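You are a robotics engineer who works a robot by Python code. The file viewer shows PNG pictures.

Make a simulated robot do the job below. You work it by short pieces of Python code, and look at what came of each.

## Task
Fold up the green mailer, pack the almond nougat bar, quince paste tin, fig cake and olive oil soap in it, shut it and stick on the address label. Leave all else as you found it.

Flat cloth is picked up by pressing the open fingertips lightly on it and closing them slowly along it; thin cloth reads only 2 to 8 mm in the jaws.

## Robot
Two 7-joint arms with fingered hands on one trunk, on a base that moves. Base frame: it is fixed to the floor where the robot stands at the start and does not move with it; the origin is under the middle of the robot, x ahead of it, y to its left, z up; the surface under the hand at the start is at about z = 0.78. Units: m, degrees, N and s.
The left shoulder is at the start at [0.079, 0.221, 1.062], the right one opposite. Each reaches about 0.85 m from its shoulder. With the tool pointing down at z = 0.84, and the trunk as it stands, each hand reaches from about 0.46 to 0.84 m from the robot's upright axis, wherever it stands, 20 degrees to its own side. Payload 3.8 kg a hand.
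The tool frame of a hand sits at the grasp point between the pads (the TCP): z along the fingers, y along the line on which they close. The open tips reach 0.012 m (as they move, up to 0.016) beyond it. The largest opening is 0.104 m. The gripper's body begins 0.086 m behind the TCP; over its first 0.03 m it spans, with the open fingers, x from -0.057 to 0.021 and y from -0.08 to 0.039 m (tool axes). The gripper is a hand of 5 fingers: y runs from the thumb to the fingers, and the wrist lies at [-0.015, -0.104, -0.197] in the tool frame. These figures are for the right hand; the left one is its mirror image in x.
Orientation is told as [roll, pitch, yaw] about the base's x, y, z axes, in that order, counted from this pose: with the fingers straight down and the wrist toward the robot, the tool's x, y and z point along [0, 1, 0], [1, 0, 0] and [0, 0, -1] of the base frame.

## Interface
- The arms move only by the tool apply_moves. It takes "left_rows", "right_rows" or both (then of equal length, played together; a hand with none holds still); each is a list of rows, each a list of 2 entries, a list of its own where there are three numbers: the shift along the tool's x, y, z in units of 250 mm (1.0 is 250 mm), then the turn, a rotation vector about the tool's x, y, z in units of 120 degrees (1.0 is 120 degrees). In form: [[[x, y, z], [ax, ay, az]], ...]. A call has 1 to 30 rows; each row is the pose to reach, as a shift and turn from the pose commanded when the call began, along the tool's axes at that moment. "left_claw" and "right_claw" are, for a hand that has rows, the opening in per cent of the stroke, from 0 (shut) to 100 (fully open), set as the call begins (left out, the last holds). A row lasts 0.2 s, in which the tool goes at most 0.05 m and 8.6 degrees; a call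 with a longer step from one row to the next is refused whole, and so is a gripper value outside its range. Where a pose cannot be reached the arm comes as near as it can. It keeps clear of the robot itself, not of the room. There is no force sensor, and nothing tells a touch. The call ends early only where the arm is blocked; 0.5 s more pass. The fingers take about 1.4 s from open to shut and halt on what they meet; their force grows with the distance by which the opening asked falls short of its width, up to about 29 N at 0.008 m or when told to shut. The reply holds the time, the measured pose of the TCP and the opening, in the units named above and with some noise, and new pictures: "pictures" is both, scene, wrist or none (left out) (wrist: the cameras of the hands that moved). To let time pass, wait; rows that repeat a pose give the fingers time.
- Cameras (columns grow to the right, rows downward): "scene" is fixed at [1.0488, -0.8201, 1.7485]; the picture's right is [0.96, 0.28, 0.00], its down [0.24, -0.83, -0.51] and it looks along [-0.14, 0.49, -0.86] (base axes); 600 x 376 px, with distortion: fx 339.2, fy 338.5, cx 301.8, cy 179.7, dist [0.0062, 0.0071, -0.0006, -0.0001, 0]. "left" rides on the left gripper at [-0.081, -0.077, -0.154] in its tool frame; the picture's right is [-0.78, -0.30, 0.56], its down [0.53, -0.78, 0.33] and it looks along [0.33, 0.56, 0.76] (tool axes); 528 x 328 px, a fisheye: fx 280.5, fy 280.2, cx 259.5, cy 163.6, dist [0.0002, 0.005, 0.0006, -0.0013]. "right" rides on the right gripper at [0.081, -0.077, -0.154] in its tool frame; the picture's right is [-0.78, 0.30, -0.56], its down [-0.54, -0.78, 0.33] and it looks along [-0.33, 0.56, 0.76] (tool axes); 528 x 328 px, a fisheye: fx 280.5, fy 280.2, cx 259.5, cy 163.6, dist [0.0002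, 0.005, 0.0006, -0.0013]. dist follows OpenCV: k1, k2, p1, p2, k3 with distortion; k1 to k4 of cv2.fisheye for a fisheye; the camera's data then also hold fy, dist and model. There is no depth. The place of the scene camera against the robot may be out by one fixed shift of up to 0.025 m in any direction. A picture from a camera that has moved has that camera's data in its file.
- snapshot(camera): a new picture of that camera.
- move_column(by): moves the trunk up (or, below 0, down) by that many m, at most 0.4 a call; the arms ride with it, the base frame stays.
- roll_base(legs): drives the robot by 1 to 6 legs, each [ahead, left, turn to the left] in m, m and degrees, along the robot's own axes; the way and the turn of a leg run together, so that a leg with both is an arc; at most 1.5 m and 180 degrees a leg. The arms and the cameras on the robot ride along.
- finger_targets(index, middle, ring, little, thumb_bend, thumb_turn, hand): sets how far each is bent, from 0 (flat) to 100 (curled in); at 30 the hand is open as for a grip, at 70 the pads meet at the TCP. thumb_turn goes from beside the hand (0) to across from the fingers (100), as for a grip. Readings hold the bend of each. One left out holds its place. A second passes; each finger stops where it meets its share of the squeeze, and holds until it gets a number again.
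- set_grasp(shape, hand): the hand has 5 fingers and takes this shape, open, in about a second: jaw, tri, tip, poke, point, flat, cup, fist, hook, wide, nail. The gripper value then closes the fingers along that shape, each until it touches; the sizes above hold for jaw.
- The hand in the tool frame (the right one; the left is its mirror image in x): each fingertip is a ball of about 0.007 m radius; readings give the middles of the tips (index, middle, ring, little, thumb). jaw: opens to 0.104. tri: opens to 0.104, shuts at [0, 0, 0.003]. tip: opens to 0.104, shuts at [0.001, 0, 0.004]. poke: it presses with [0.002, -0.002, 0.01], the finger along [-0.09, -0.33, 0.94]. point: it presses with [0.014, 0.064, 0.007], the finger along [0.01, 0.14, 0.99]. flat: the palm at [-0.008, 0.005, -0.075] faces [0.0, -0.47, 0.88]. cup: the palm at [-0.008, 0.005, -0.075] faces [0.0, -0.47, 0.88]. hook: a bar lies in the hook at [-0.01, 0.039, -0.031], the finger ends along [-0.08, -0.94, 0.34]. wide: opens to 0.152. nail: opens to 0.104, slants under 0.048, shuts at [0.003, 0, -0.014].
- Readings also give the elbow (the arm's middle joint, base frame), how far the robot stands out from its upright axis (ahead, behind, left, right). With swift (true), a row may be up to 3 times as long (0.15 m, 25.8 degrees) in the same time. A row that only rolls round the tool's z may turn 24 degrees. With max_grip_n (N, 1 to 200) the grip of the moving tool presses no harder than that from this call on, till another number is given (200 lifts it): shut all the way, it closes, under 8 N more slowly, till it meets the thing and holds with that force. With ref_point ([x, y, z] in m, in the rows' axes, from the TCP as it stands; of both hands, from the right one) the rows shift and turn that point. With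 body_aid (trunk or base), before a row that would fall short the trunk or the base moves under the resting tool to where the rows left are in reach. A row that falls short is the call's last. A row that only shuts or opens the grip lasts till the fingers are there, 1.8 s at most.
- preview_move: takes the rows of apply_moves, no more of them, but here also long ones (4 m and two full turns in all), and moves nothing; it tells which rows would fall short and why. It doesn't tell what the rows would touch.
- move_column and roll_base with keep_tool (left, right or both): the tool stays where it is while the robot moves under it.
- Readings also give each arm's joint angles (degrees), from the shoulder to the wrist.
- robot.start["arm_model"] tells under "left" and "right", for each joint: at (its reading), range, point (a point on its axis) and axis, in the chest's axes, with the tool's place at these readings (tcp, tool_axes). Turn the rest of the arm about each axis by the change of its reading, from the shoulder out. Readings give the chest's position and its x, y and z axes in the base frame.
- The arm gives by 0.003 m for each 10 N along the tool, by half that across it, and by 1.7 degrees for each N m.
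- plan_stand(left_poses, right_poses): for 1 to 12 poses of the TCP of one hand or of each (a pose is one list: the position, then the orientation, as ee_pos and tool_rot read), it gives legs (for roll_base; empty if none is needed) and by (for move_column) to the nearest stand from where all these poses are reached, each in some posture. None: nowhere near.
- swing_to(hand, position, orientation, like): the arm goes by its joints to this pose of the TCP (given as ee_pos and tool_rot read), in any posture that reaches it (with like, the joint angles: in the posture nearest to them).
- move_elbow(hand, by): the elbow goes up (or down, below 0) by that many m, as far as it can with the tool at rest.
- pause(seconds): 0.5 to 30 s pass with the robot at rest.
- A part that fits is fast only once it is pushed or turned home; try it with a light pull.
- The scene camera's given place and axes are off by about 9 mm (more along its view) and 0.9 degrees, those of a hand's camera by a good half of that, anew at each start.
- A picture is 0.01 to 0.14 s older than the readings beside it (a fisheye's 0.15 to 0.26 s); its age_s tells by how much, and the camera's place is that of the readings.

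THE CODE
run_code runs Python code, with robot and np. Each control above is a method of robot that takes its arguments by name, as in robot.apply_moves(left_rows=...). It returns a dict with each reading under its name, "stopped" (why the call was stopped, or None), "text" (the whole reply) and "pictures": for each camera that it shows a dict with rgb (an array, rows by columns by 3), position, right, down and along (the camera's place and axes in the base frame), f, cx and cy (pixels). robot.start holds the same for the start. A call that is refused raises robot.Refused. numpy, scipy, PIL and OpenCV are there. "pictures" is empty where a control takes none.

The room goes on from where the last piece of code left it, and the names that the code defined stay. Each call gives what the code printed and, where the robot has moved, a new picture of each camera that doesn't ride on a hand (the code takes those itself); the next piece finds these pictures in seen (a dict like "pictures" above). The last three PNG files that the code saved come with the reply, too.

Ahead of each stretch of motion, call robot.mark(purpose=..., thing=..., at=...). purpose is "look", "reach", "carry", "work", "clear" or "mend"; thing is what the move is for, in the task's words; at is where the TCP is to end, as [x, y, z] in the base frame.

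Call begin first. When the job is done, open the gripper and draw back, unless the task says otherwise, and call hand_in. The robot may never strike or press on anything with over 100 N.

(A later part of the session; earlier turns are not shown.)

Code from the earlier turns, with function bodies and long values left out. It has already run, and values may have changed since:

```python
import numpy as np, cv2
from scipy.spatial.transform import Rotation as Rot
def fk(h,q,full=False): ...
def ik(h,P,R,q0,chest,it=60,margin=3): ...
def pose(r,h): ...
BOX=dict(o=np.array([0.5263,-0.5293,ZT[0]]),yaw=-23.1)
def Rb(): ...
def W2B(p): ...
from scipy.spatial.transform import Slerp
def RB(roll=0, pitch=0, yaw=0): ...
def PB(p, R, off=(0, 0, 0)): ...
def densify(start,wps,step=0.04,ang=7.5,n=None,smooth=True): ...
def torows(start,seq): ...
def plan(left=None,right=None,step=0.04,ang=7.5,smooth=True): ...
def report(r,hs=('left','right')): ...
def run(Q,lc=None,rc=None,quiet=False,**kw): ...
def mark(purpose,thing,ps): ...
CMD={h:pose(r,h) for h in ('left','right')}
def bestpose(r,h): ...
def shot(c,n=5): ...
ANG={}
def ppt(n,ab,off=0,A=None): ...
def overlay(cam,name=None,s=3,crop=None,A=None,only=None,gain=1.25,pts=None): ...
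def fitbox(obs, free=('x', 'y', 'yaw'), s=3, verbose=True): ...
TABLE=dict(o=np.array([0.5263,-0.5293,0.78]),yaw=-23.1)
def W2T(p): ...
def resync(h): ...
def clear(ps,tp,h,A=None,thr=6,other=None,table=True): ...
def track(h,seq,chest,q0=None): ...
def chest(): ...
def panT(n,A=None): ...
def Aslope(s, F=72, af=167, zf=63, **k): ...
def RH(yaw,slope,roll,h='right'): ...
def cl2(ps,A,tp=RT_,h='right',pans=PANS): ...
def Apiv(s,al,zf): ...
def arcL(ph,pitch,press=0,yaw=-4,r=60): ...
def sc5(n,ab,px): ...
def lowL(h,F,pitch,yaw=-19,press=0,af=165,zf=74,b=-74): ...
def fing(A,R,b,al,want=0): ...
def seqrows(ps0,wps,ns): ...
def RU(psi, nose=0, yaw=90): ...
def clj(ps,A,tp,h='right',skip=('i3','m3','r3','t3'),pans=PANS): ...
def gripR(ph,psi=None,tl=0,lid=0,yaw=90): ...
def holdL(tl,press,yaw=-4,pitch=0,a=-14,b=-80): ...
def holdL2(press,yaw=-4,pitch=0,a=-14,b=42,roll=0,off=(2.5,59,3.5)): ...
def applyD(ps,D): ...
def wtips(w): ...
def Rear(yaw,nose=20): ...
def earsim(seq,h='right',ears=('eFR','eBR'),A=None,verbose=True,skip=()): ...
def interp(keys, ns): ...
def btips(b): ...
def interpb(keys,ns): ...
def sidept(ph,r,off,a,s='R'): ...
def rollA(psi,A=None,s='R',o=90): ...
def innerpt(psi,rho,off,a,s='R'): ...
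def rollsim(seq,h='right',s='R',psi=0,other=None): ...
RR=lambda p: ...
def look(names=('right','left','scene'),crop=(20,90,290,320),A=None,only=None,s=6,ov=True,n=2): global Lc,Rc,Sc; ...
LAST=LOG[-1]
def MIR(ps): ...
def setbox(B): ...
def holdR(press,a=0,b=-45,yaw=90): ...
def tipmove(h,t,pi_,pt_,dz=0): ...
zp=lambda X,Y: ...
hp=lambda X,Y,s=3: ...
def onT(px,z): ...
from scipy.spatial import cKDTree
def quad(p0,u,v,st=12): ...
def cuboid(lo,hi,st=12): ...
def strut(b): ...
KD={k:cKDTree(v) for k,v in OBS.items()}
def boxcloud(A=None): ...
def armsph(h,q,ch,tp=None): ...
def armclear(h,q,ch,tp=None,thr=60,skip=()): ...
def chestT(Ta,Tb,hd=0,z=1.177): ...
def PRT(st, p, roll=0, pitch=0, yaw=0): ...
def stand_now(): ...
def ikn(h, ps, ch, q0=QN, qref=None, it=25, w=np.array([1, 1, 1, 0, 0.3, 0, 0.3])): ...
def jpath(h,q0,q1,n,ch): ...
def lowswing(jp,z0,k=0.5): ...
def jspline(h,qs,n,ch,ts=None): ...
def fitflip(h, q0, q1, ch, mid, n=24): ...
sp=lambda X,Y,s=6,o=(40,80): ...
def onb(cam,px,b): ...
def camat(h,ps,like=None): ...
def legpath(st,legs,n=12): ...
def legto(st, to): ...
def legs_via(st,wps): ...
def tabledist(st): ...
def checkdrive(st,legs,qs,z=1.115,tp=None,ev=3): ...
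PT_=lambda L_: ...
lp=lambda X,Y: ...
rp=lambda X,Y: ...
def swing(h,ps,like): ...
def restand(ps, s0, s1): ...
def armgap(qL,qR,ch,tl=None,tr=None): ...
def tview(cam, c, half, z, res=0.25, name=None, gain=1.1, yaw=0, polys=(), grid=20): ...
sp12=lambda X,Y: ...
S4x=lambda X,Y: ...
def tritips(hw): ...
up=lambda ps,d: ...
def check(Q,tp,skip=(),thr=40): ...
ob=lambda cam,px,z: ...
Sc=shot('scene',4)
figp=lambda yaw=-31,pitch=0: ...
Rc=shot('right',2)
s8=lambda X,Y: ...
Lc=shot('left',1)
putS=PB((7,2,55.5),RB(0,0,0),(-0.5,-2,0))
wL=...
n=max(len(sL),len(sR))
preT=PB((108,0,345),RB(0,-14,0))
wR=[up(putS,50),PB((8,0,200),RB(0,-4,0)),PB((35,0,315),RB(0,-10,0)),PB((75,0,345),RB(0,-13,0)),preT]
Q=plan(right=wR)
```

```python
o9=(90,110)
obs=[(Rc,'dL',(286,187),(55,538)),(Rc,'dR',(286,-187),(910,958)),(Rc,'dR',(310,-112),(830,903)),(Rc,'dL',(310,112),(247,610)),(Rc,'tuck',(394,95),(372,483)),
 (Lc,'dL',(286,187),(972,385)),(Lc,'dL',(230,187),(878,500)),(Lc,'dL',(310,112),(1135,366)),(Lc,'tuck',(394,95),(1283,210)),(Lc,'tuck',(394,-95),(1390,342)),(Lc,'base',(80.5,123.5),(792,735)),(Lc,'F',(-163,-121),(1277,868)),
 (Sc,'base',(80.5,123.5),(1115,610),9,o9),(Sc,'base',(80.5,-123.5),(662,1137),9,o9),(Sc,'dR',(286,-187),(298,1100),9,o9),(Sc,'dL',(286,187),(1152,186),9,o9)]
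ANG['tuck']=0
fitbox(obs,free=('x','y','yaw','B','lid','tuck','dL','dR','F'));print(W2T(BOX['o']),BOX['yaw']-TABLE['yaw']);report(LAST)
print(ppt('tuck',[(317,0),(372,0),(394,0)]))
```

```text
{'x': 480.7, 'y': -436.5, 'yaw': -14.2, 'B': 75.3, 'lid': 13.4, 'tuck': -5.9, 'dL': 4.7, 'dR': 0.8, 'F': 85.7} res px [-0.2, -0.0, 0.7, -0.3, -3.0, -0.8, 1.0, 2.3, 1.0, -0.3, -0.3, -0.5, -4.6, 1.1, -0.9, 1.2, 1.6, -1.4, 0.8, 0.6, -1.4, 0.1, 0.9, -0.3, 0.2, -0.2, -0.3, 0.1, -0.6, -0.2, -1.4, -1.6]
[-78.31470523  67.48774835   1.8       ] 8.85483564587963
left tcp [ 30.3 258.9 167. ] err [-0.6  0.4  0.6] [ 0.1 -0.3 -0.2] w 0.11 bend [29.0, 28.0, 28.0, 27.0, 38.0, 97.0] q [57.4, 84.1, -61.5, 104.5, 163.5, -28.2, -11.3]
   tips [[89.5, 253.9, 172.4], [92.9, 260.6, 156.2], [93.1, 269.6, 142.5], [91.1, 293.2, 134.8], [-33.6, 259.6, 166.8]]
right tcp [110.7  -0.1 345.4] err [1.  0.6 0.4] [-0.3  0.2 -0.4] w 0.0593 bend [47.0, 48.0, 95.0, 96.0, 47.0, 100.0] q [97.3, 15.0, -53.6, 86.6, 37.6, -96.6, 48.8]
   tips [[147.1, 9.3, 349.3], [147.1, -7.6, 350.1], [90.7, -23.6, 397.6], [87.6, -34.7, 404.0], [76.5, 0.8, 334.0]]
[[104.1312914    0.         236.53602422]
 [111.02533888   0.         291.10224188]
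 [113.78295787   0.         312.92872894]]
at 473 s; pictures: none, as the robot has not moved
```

```python
ANG.update(B=86,tuck=0,lid=-3)
fitbox(obs,free=('x','y','yaw','lid','dL','dR','F'));print(ppt('tuck',[(317,0),(372,0),(394,0)]))
def tuckpose(phi,pitch,l=54,dl=0,lid=None):
    A=dict(ANG,tuck=phi) if lid is None else dict(ANG,tuck=phi,lid=lid)
    return PB(ppt('tuck',(317+l+dl,0),0,A),RB(0,pitch,0),(0,0,3.5)),A
ch=chest();q=LAST['right_joint angles']
prof=[(0,-8),(8,-16),(16,-24),(26,-32),(36,-40),(47,-48),(58,-56),(70,-64),(82,-72),(94,-80),(105,-88)]
for phi,pt in prof:
    ps,A=tuckpose(phi,pt);t=track('right',[ps],ch,q)[0];q=t[2]
    print(phi,pt,(W2B(ps[0])*1000).round(),t,clear(ps,tritips(10),'right',A,thr=10),armclear('right',q,ch,tritips(10),skip=('box',)),armgap(LAST['left_joint angles'],q,ch,wtips(63),tritips(10)))
sq=densify(CMD['right'],[tuckpose(*p)[0] for p in prof],ang=8.3)
print(robot.preview_move(right_rows=torows(CMD['right'],sq))['text'])
```

```text
{'x': 480.8, 'y': -436.4, 'yaw': -14.2, 'lid': -3.0, 'dL': 2.0, 'dR': -1.7, 'F': 85.6} res px [-0.4, -1.3, 1.3, -0.5, -2.4, -0.5, 0.6, 2.4, 1.1, -0.9, 0.6, -2.2, -1.5, 3.8, 0.4, 0.8, 2.8, -2.1, 1.5, 0.2, -1.5, 0.1, 0.9, -0.3, 0.2, -0.2, -0.2, 0.1, -0.8, -0.4, -1.3, -2.0]
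[[103.96396673   0.         237.96443802]
 [110.62086      0.         292.5600951 ]
 [113.28361731   0.         314.39835793]]
0 -8 [110.  -0. 295.] (0, 0, [93, 16, -54, 87, 40, -96, 49]) {'r1-tuck': 4, 'i3-tuck': 1, 'r2-tuck': 3, 't3-tuck': 0, 't2-tuck': 9, 'm3-tuck': 1} ({}, [-213, -208, 307]) ('i3', 'i3', 262)
8 -16 [102.   0. 295.] (0, 0, [90, 20, -56, 96, 34, -94, 53]) {'r1-tuck': 4, 'i3-tuck': 1, 'r2-tuck': 3, 't3-tuck': 0, 't2-tuck': 9, 'm3-tuck': 1} ({}, [-217, -228, 292]) ('i3', 'i3', 264)
16 -24 [ 94.  -0. 294.] (0, 0, [88, 23, -58, 105, 27, -91, 58]) {'r1-tuck': 4, 'i3-tuck': 1, 'r2-tuck': 3, 't3-tuck': 0, 't2-tuck': 9, 'm3-tuck': 1} ({}, [-221, -243, 282]) ('i3', 'i3', 259)
26 -32 [ 84.  -0. 292.] (0, 0, [85, 27, -61, 112, 18, -89, 62]) {'r1-tuck': 4, 'i3-tuck': 1, 'r2-tuck': 3, 't3-tuck': 0, 't2-tuck': 9, 'm3-tuck': 1} ({}, [-229, -262, 268]) ('t3', 'cam', 255)
36 -40 [ 75.   0. 288.] (0, 0, [82, 29, -64, 118, 8, -87, 67]) {'r1-tuck': 5, 'i3-tuck': 2, 'r2-tuck': 3, 't3-tuck': 1, 't2-tuck': 8, 'm3-tuck': 2} ({}, [-235, -272, 254]) ('t3', 'cam', 238)
47 -48 [ 67.   0. 282.] (0, 0, [79, 32, -68, 122, -4, -85, 71]) {'r1-tuck': 5, 'i3-tuck': 2, 'r2-tuck': 3, 't3-tuck': 1, 't2-tuck': 7, 'm3-tuck': 2} ({}, [-244, -286, 241]) ('t3', 'cam', 223)
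58 -56 [ 59.  -0. 274.] (0, 0, [76, 34, -73, 125, -17, -83, 76]) {'r1-tuck': 6, 'i3-tuck': 2, 'r2-tuck': 4, 't3-tuck': 1, 't2-tuck': 6, 'm3-tuck': 2} ({}, [-253, -295, 228]) ('t3', 'cam', 207)
70 -64 [ 53.   0. 264.] (0, 0, [73, 35, -77, 125, -31, -82, 82]) {'r1-tuck': 7, 'i3-tuck': 2, 'r2-tuck': 4, 't3-tuck': 1, 't2-tuck': 5, 'm3-tuck': 2} ({}, [-261, -300, 215]) ('t3', 'cam', 196)
82 -72 [ 48.  -0. 253.] (0, 0, [70, 35, -82, 123, -45, -81, 88]) {'r1-tuck': 9, 'i3-tuck': 1, 'r2-tuck': 4, 't3-tuck': 1, 't2-tuck': 3, 'm3-tuck': 1} ({}, [-268, -301, 201]) ('t3', 'cam', 182)
94 -80 [ 47.   0. 241.] (0, 0, [68, 35, -86, 118, -58, -81, 95]) {'i3-tuck': 1, 'r2-tuck': 5, 't3-tuck': 1, 't2-tuck': 2, 'm3-tuck': 1} ({}, [-274, -301, 191]) ('t3', 'cam', 174)
105 -88 [ 47.  -0. 231.] (0, 0, [67, 33, -89, 112, -69, -83, 102]) {'i3-tuck': 1, 'r2-tuck': 5, 't3-tuck': 1, 't2-tuck': 0, 'm3-tuck': 1} ({}, [-274, -292, 184]) ('t3', 'cam', 167)
every row is in reach
right fingertips at the last pose, as now bent (base frame): [[0.536, -0.44, 1.047], [0.532, -0.457, 1.047], [0.469, -0.458, 1.006], [0.459, -0.467, 1.004], [0.53, -0.448, 0.974]]
at 473 s; pictures: scene
```

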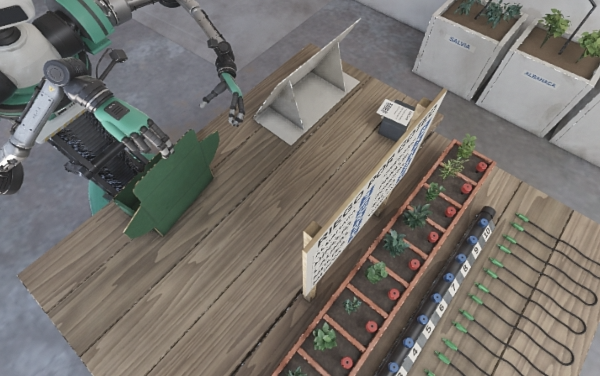

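```python
resync('right');ANG.update(dL=1,dR=0)
g0=tuckpose(0,-8,57)[0]
r=run({'right':seqrows(CMD['right'],[g0],[3])},rc=30,quiet=True)
r=run({'right':[g0]},rc=0,max_grip_n=15)
Rc=shot('right',1);overlay(Rc,'c.png',2,only=['lid','tuck','dL'])
mark('work','green mailer: fold the tuck flap',tuckpose(105,-88,57)[0])
sq=[tuckpose(ph,pt,57,dl=-1)[0] for ph,pt in [(4,-15),(10,-22),(18,-29),(27,-36),(37,-43),(47,-50)]]
r=run({'right':sq})
look(('right','left'),only=['base','lid','dL','dR','tuck'],A=dict(ANG,tuck=47),n=1)
```

```text
MSG ["right joints allow a turn about the tool's z of: [80.0, -100.0]"]
MSG ["right joints allow a turn about the tool's z of: [80.0, -100.0]"]
right tcp [110.7   1.7 296.8] err [ 0.3  1.7 -1.2] [-0.1 -0.1  0.1] w 0.0001 bend [70.0, 71.0, 100.0, 100.0, 69.0, 100.0] q [93.0, 15.3, -53.8, 86.3, 39.2, -96.4, 48.3]
   tips [[115.6, 9.3, 294.2], [116.3, -6.7, 294.7], [95.8, -23.8, 361.1], [94.0, -35.3, 366.2], [103.0, 0.1, 294.7]]
MSG ["right joints allow a turn about the tool's z of: [80.0, -260.0]"]
right tcp [ 63.1  -0.3 289.3] err [-2.1 -0.3  6.2] [ 0.4 -0.6  0.2] w 0.0004 bend [69.0, 70.0, 100.0, 100.0, 69.0, 100.0] q [79.2, 32.6, -68.8, 123.6, -6.2, -84.3, 72.7]
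   tips [[69.4, 8.7, 291.9], [68.9, -9.6, 290.6], [9.6, -24.7, 328.0], [4.0, -36.7, 328.3], [59.6, -0.7, 282.7]]
at 478 s; pictures: scene, c.png, a.png, b.png
```

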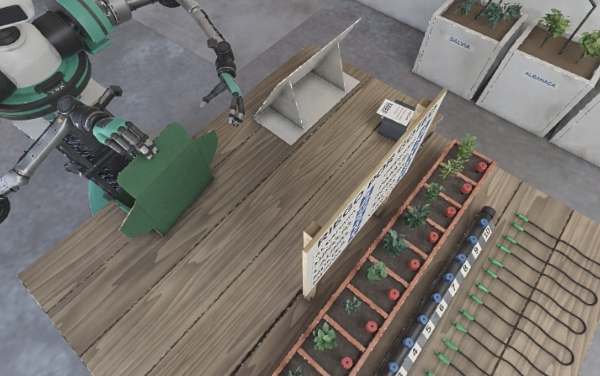

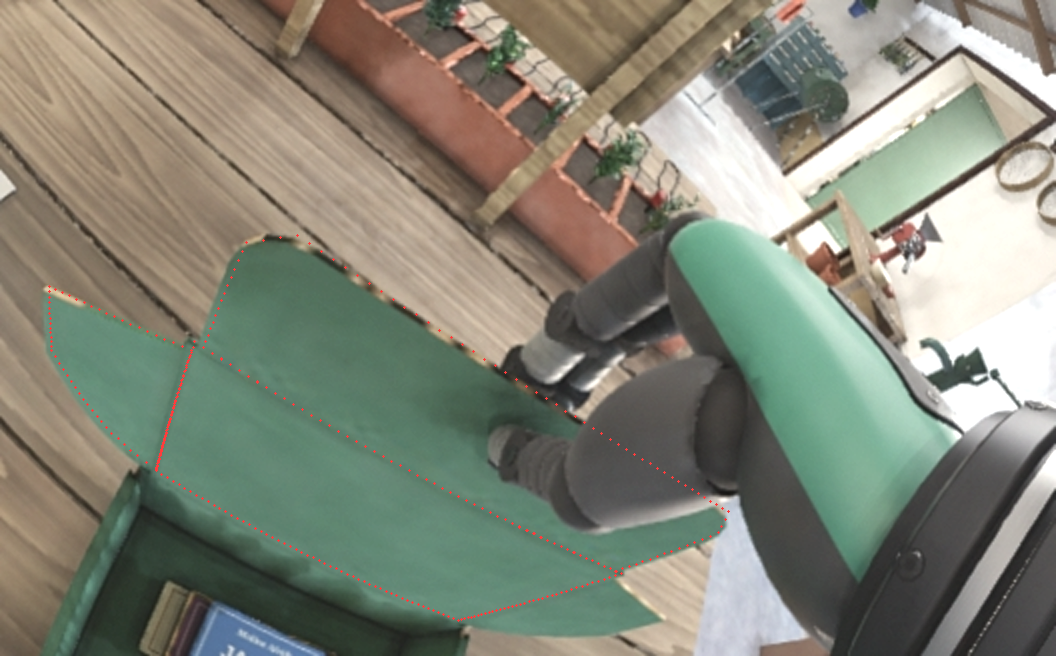

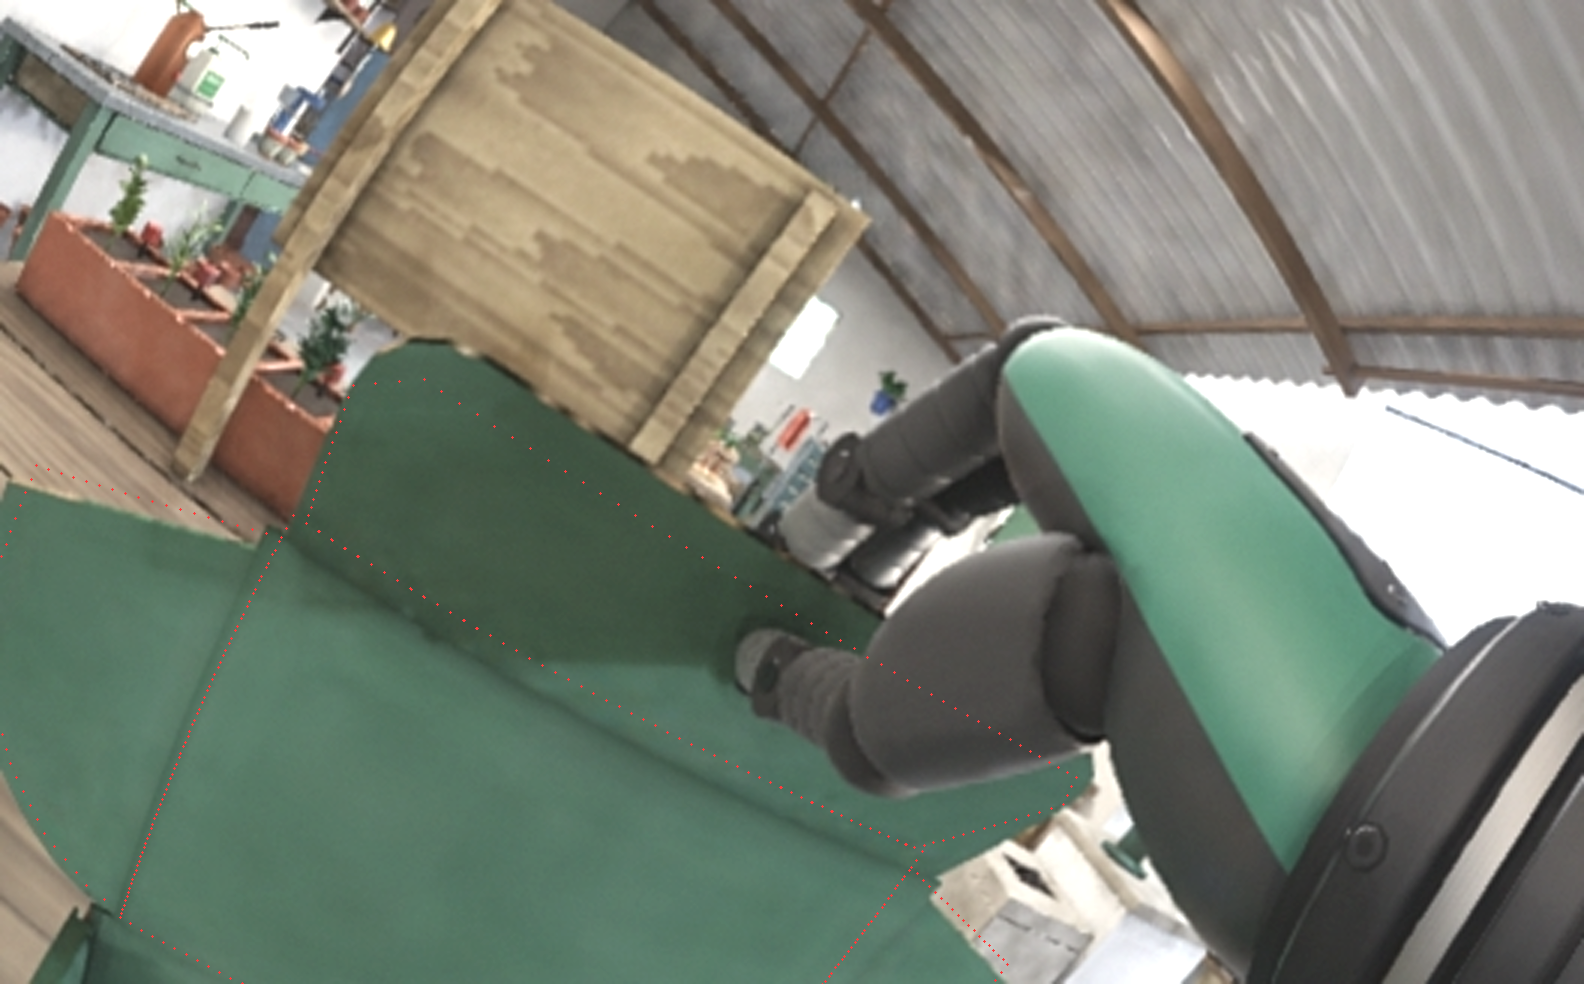

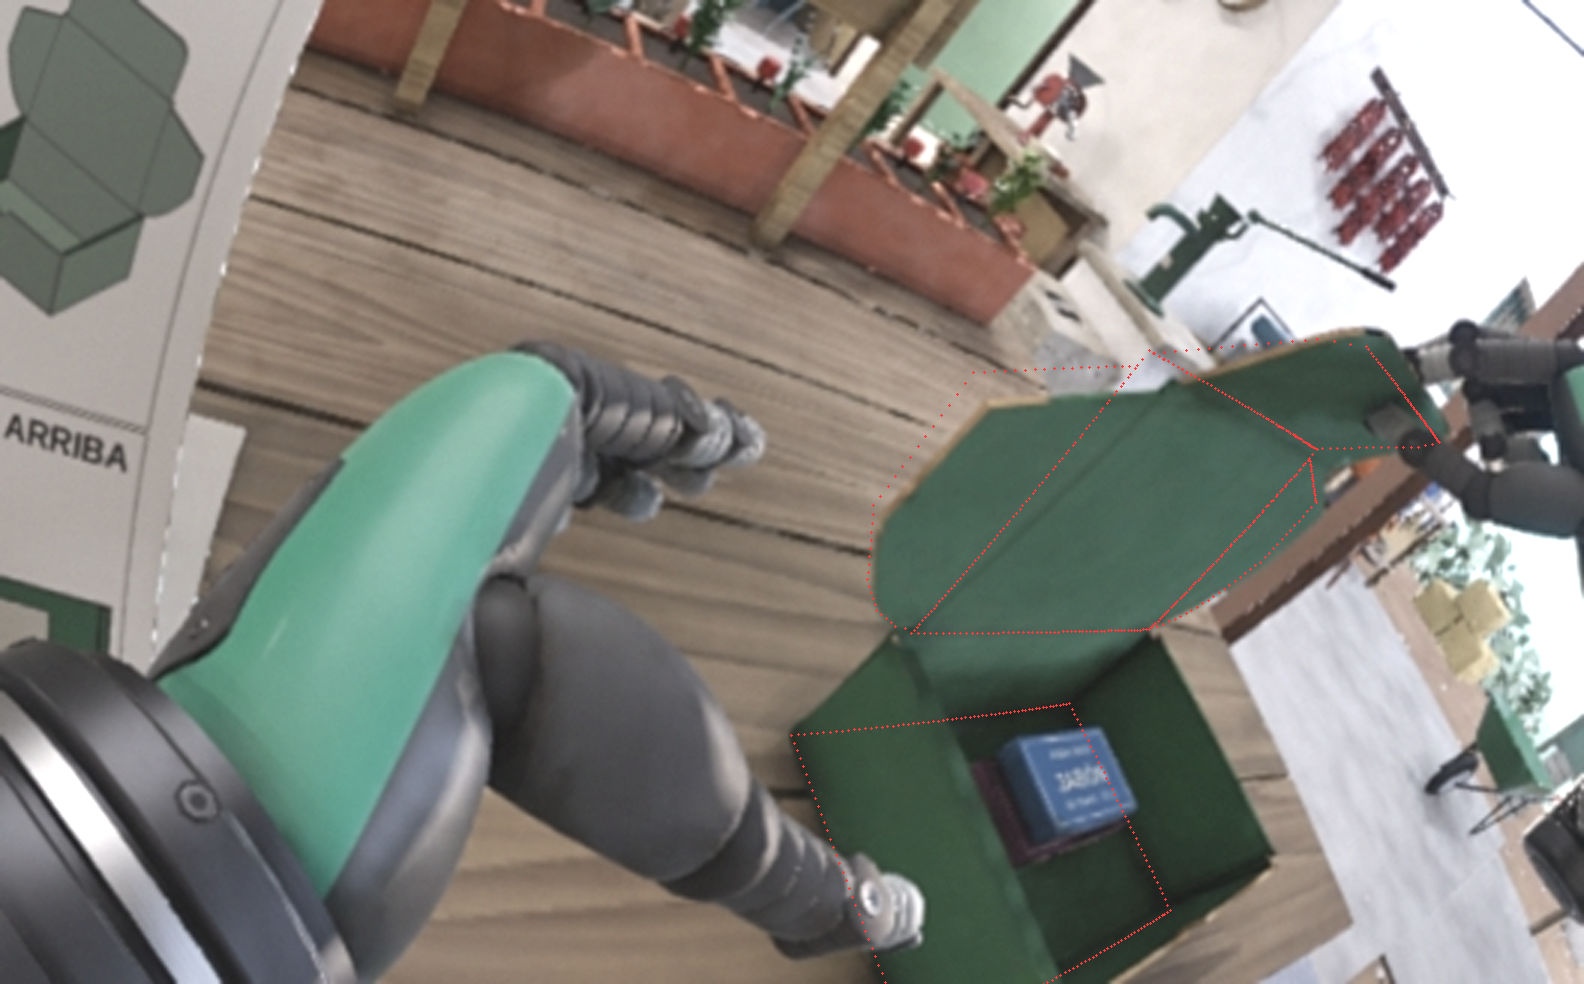

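```python
Rc=shot('right',3);Lc=shot('left',3);ANG0=dict(ANG)
obs=[(Rc,'dL',(286,187),(8,483)),(Rc,'dL',(310,112),(253,546)),(Rc,'dR',(310,-112),(933,897)),(Rc,'tuck',(394,95),(445,342)),(Rc,'lid',(317,112),(270,527)),(Rc,'B',(163,121),(92,905)),
 (Lc,'dL',(286,187),(987,405)),(Lc,'dL',(230,187),(884,520)),(Lc,'dL',(310,112),(1160,392)),(Lc,'tuck',(394,95),(1383,332)),(Lc,'tuck',(394,-95),(1447,430)),(Lc,'base',(80.5,123.5),(792,735)),(Lc,'F',(-163,-121),(1275,866)),(Lc,'B',(163,121),(893,636))]
ANG['tuck']=30;fitbox(obs,free=('B','lid','tuck','F'))
r=robot.pause(seconds=0.5) if False else LAST
p=W2B(pose(LAST,'right')[0]+pose(LAST,'right')[1]@[0,0,0.0035])*1000;T=panT('tuck');print('pinch in tuck',((p-T[:3,3])@T[:3,:3]).round(1))
print(W2B(bestpose(LAST,'right')[0])*1000,W2B(CMD['right'][0])*1000)
overlay(Rc,'a.png',only=['B','lid','tuck','dL','dR']);overlay(Lc,'b.png',only=['B','lid','tuck','dL','dR','base','F'])
```

```text
{'B': 86.9, 'lid': 1.5, 'tuck': 30.4, 'F': 85.6} res px [1.4, -3.3, 3.9, 1.7, -1.3, -2.0, 1.0, -1.4, 2.1, 0.3, 1.0, -0.0, 2.4, -1.6, -0.4, 0.8, 0.6, 0.2, 2.7, 0.4, 2.8, 1.6, -1.0, -0.6, 1.9, -0.4, 1.6, -0.2]
pinch in tuck [369.9  -0.3  -1.6]
[ 62.36844875   0.25684911 289.33352522] [ 65.25063384   0.         283.08239028]
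at 478 s; pictures: a.png, b.png
```

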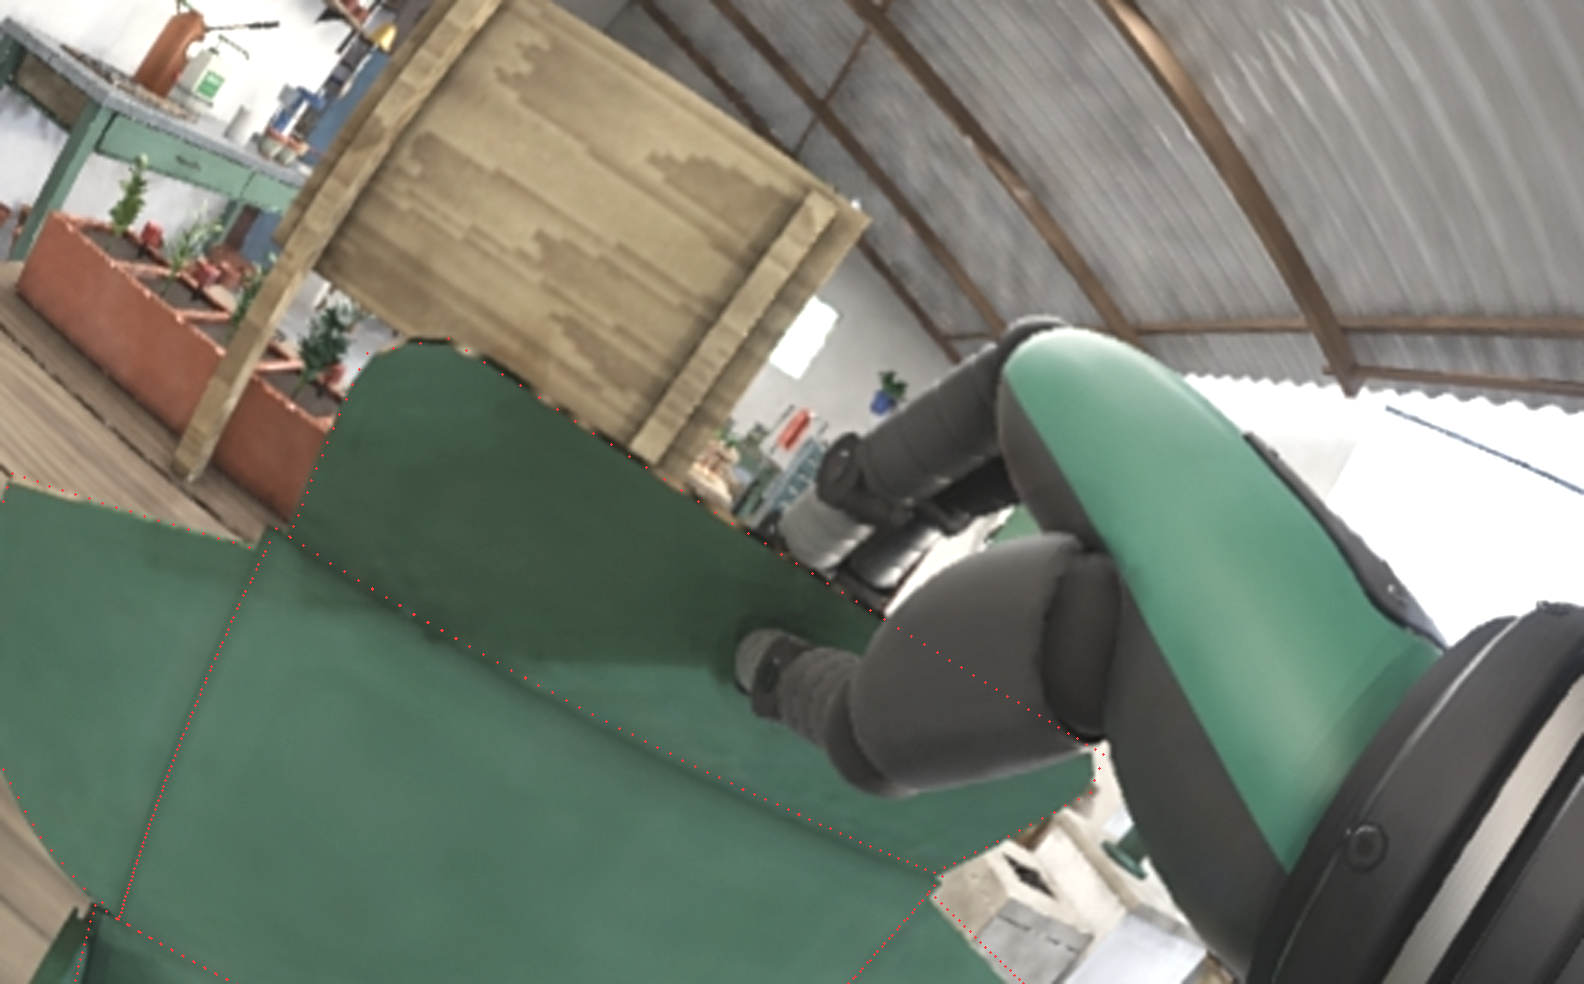

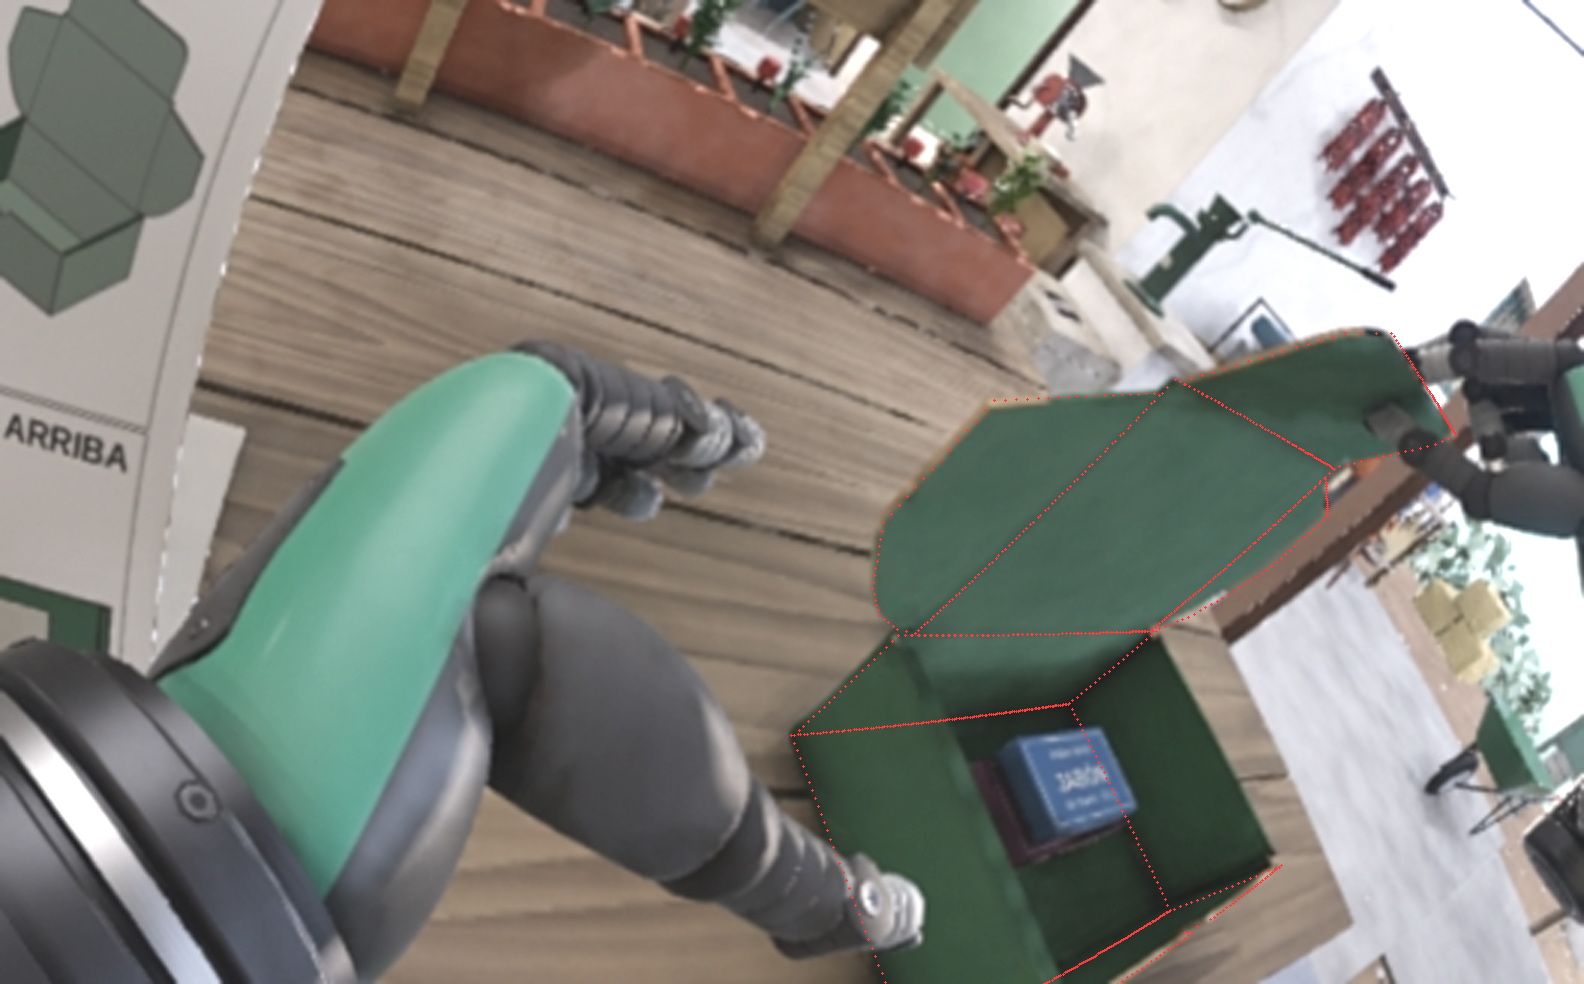

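```python
ANG.update(lid=-0.5)
prof=[(46,-56),(55,-62),(64,-68),(73,-74),(82,-80),(91,-85),(99,-89),(106,-92)]
sq=[tuckpose(ph,pt,53.5)[0] for ph,pt in prof]
for (ph,pt),ps in zip(prof,sq):print((W2B(ps[0])*1000).round(),{k:v for k,v in clear(ps,tritips(8),'right',dict(ANG,tuck=ph),thr=25).items() if 'tuck' not in k},end=' ')
r=run({'right':sq})
look(('right','left'),only=['base','lid','dL','dR','tuck','F','B'],A=dict(ANG,tuck=106),n=1)
```

```text
[ 55.  -0. 280.] {} [ 49.   0. 274.] {} [ 44.   0. 267.] {} [ 40.   0. 259.] {} [ 38.   0. 250.] {} [ 37.  -0. 242.] {} [ 37.  -0. 234.] {} [ 38.   0. 227.] {'wrist-F': 24} MSG ["right joints allow a turn about the tool's z of: [130.0, -300.0]"]
right tcp [ 37.9  -1.6 229.1] err [-0.1 -1.6  1.8] [ 0.2 -0.6  0.2] w 0.0011 bend [70.0, 71.0, 100.0, 100.0, 69.0, 100.0] q [67.4, 32.9, -91.8, 109.8, -74.4, -85.8, 105.0]
   tips [[40.7, 6.7, 234.7], [40.8, -9.2, 234.8], [-27.5, -27.6, 222.6], [-32.0, -37.7, 219.4], [39.6, -0.7, 222.4]]
at 480 s; pictures: scene, a.png, b.png
```

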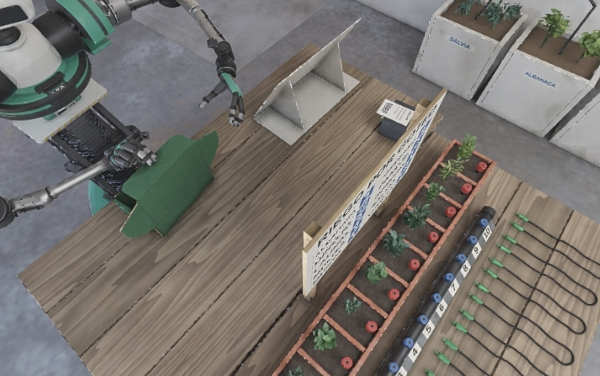

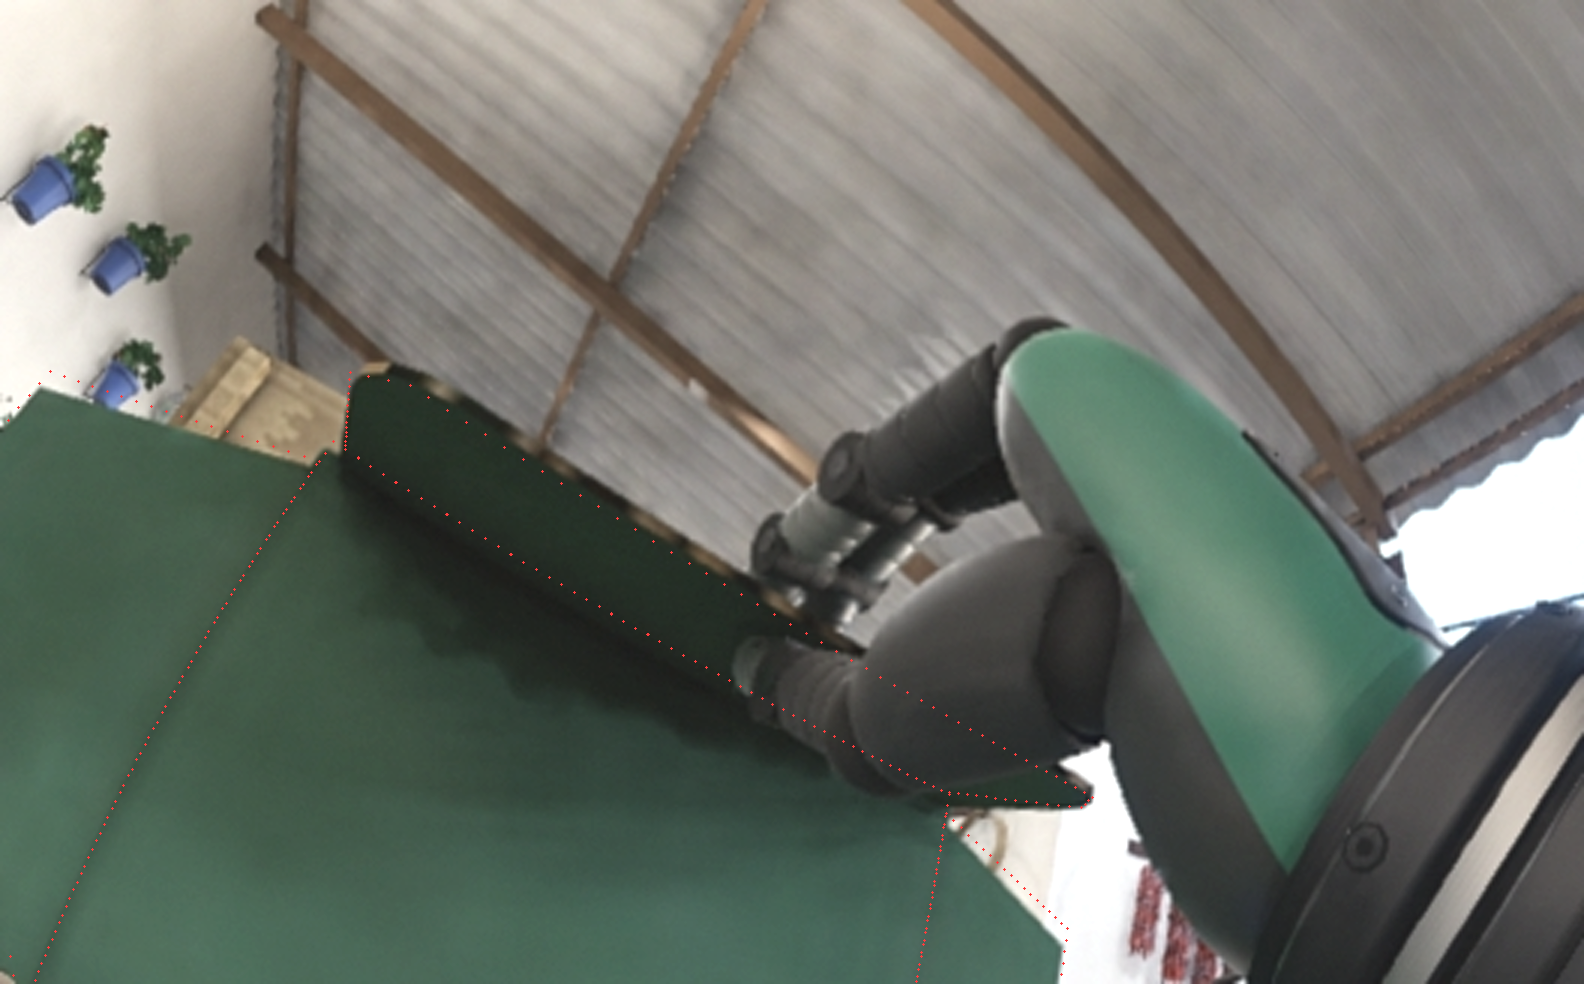

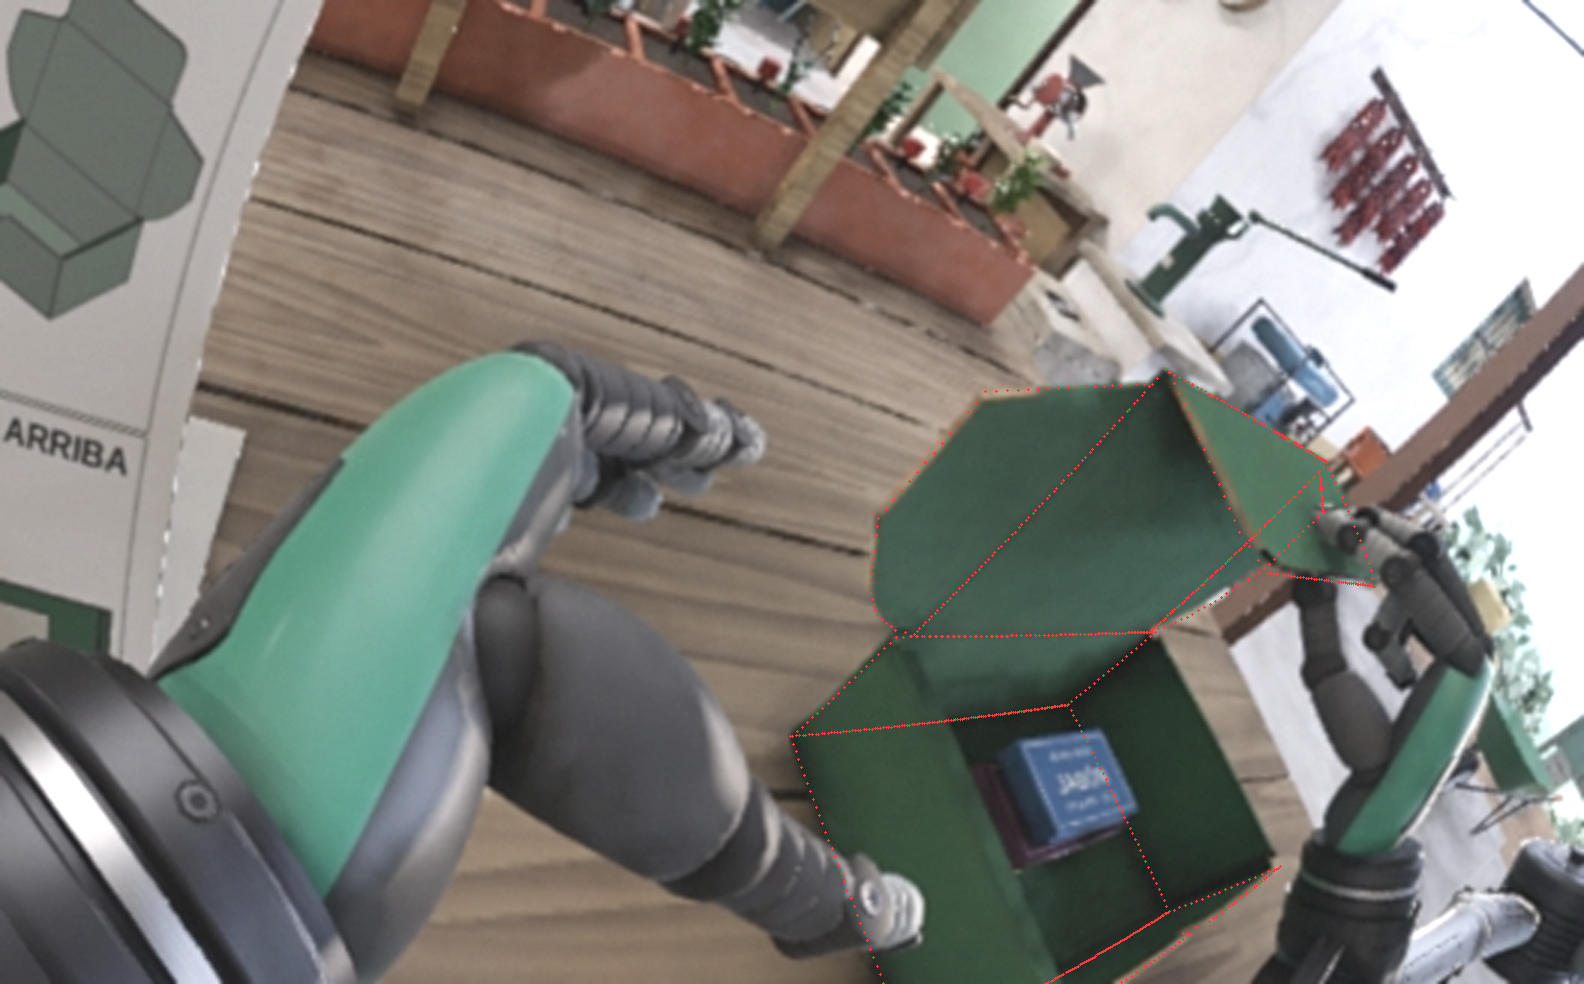

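```python
ANG.update(tuck=70,lid=0,B=86.5)
def flappose(phi,yaw,lid=None,nose=15,s=98,l=57,ds=0):
    A=dict(ANG,dR=phi,dL=phi);A['lid']=ANG['lid'] if lid is None else lid
    return PB(ppt('dR',(163+s+ds,-112-l),0,A),Rear(yaw,nose),(0,0,3.5)),A
ch=chest();qR=[30,45,-15,90,100,-50,20];qL=LAST['left_joint angles']
prof=[(0,82,0,15),(10,72,0,15),(22,62,0,15),(36,52,0,15),(50,44,0,15),(65,38,0,15),(80,33,0,15),(97,30,0,15),(97,30,10,15),(97,30,20,17),(97,30,30,19),(97,30,40,21)]
for phi,yaw,lid,nose in prof:
    ps,A=flappose(phi,yaw,lid,nose);tR=track('right',[ps],ch,qR)[0];tL=track('left',[MIR(ps)],ch,qL)[0];qR,qL=tR[2],tL[2]
    print(phi,yaw,lid,(W2B(ps[0])*1000).round(),tR,tL,armgap(qL,qR,ch,tritips(10),tritips(10)))
    print('     ',clear(ps,tritips(10),'right',A,thr=12),armclear('left',qL,ch,tritips(10),skip=('box',))[0],armclear('right',qR,ch,tritips(10),skip=('box',))[0])
```

```text
0 82 0 [  90. -172.  184.] (0, 0, [34, 44, -13, 94, 99, -44, 31]) (0, 0, [73, 71, -75, 105, 143, -8, 15]) ('t3', 't3', 323)
      {'i3-dR': 1, 't2-dR': 8, 'm3-dR': 2, 't3-dR': 1} {} {}
10 72 0 [  80. -171.  184.] (0, 0, [27, 51, -14, 106, 84, -31, 52]) (0, 0, [99, 74, -106, 115, 153, 12, 12]) ('t3', 't3', 319)
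      {'i3-dR': 1, 't2-dR': 8, 'm3-dR': 2, 't3-dR': 1} {} {}
22 62 0 [  68. -168.  185.] (0, 0, [19, 51, -10, 117, 51, -29, 84]) (0, 0, [114, 72, -124, 124, 161, 31, 10]) ('t3', 't3', 308)
      {'i3-dR': 1, 't2-dR': 7, 'm3-dR': 2, 't3-dR': 1} {} {}
36 52 0 [  55. -161.  186.] (0, 0, [13, 38, -5, 126, 26, -40, 97]) (3, 2, [130, 62, -144, 130, 161, 52, 21]) ('t3', 't3', 292)
      {'i3-dR': 1, 't2-dR': 6, 'm3-dR': 2, 't3-dR': 1} {} {}
50 44 0 [  45. -151.  187.] (0, 0, [11, 28, -7, 131, 9, -48, 102]) (5, 4, [25, 49, -36, 134, 161, 59, -34]) ('t3', 't3', 258)
      {'i3-dR': 1, 't2-dR': 4, 'm3-dR': 2, 't3-dR': 1} {} {}
65 38 0 [  36. -138.  187.] (0, 0, [10, 20, -10, 134, -5, -54, 105]) (0, 0, [27, 42, -37, 135, 161, 70, -40]) ('t3', 't3', 245)
      {'i3-dR': 0, 't2-dR': 1, 'm3-dR': 2, 't3-dR': 0} {} {}
80 33 0 [  32. -124.  187.] (0, 0, [9, 14, -15, 135, -17, -57, 107]) (0, 0, [29, 35, -42, 134, 154, 78, -40]) ('fore', 'fore', 187)
      {'i3-dR': -1, 't2-dR': -1, 'm3-dR': 1, 't3-dR': -2} {} {}
97 30 0 [  31. -107.  187.] (0, 0, [10, 9, -19, 134, -26, -60, 109]) (0, 0, [31, 29, -45, 132, 149, 83, -41]) ('fore', 'fore', 132)
      {'i3-dR': -2, 't2-dR': -3, 'm3-dR': 0, 't3-dR': -6} {} {}
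97 30 10 [  14. -107.  177.] (0, 0, [6, 10, -20, 136, -28, -58, 110]) (0, 0, [28, 30, -47, 134, 146, 83, -39]) ('fore', 'fore', 128)
      {'i3-dR': -3, 't2-dR': -4, 'm3-dR': 0, 't3-dR': -6} {} {}
97 30 20 [  -0. -107.  164.] (0, 0, [2, 11, -20, 138, -29, -59, 110]) (0, 0, [26, 31, -48, 135, 145, 85, -40]) ('fore', 'fore', 130)
      {'i3-dR': -3, 't2-dR': -6, 'm3-dR': 1, 't3-dR': -6} {} {}
97 30 30 [ -13. -107.  149.] (0, 0, [-1, 12, -21, 139, -30, -59, 110]) (0, 0, [24, 32, -49, 136, 144, 86, -40]) ('fore', 'fore', 128)
      {'i3-dR': -3, 't2-dR': -9, 'm3-dR': 1, 't3-dR': -9} {} {}
97 30 40 [ -22. -107.  132.] (0, 0, [-3, 12, -21, 140, -32, -58, 111]) (0, 0, [23, 32, -50, 136, 143, 86, -40]) ('fore', 'fore', 126)
      {'i3-dR': -3, 't2-dR': -9, 'm3-dR': 1, 't3-dR': -9} {} {}
at 480 s; pictures: none, as the robot has not moved
```

```python
def selfmotion(h,q,ch,sgn,n=14,step=8):
    q=np.array(q,float);p,R=fk(h,q);P=ch[1]@p+ch[0];RR_=ch[1]@R;prevn=None
    for k in range(n):
        p,Rt,pts,axs=fk(h,q,True);J=np.r_[np.cross(axs,p-pts).T,0.2*axs.T];nv=np.linalg.svd(J)[2][-1]
        if prevn is None:
            dz=(ch[1]@(fk(h,q+nv,True)[2][3]-pts[3]))[2];nv=nv*np.sign(dz)*sgn
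        elif nv@prevn<0:nv=-nv
        prevn=nv;q,ep,er=ik(h,P,RR_,q+nv*step*2,ch,30);print(q.round().astype(int).tolist(),round((ch[1]@fk(h,q,True)[2][3]+ch[0])[2],3),end=' | ')
selfmotion('left',LAST['left_joint angles'],ch,-1,n=9);print(LAST['left_elbow'])
back=lambda ps,d:(ps[0]-ps[1][:,2]*d/1000,ps[1])
gR=flappose(0,82)[0];preR=back(gR,48)
relT=[tuckpose(ph,pt,53.5)[0] for ph,pt in [(97,-88),(87,-82),(77,-76)]]
Rm_=lambda t:Slerp([0,1],Rot.from_matrix([relT[-1][1],preR[1]]))(t).as_matrix()
wR=[back(relT[-1],45),PB((-25,-90,240),Rm_(0.3)),PB((-10,-200,205),Rm_(0.68)),PB((50,-240,198),Rm_(0.95)),preR]
sR=densify(relT[-1],wR);KD['box']=cKDTree(boxcloud())
t=track('right',relT+sR,ch)[3:]
for ps,x in zip(sR,t):print((W2B(ps[0])*1000).round(),x,armclear('right',x[2],ch,tritips(30),thr=30)[0])
```

```text
[47, 83, -50, 104, 160, -29, -9] 1.072 | [37, 82, -39, 104, 156, -29, -6] 1.064 | [28, 80, -28, 104, 150, -30, -2] 1.052 | [21, 76, -19, 105, 143, -32, 4] 1.035 | [16, 72, -11, 105, 134, -35, 10] 1.012 | [14, 65, -4, 104, 124, -40, 16] 0.983 | [13, 57, 1, 104, 114, -46, 21] 0.951 | [14, 49, 6, 104, 105, -53, 24] 0.919 | [16, 40, 11, 104, 96, -61, 26] 0.889 | [0.2501, 0.1877, 1.0825]
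[ -2.  -0. 265.] (0, 0, [69, 37, -85, 130, -51, -87, 86]) {'box': (np.str_('i3'), 16)}
[-12.  -7. 264.] (0, 0, [68, 40, -83, 135, -47, -86, 89]) {'box': (np.str_('m3'), 25)}
[-19. -29. 258.] (0, 0, [66, 48, -80, 140, -42, -82, 95]) {'box': (np.str_('m3'), 22)}
[-23. -58. 249.] (12, 2, [72, 56, -86, 141, -38, -78, 108]) {'box': (np.str_('m3'), 13)}
[-25. -85. 241.] (21, 3, [88, 65, -102, 141, -36, -71, 125]) {'box': (np.str_('m2'), 9)}
[ -25. -108.  234.] (22, 3, [110, 73, -122, 141, -35, -59, 140]) {'box': (np.str_('i3'), 17)}
[ -23. -132.  226.] (14, 3, [125, 82, -135, 141, -33, -45, 146]) {}
[ -20. -155.  218.] (3, 1, [130, 91, -137, 141, -26, -33, 144]) {}
[ -16. -177.  211.] (0, 0, [131, 96, -136, 137, -21, -22, 143]) {}
[ -12. -195.  206.] (0, 0, [130, 98, -134, 132, -15, -11, 144]) {}
[  -5. -210.  203.] (0, 0, [126, 97, -129, 126, -8, -1, 144]) {}
[   9. -224.  201.] (0, 0, [123, 93, -126, 118, -4, 8, 148]) {}
[  28. -236.  200.] (0, 0, [124, 87, -128, 109, 3, 17, 150]) {}
[  51. -240.  198.] (0, 0, [122, 80, -128, 100, 10, 25, 150]) {}
[  84. -218.  196.] (0, 0, [117, 70, -126, 92, 19, 28, 150]) {'box': (np.str_('i3'), 24)}
at 480 s; pictures: none, as the robot has not moved
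```

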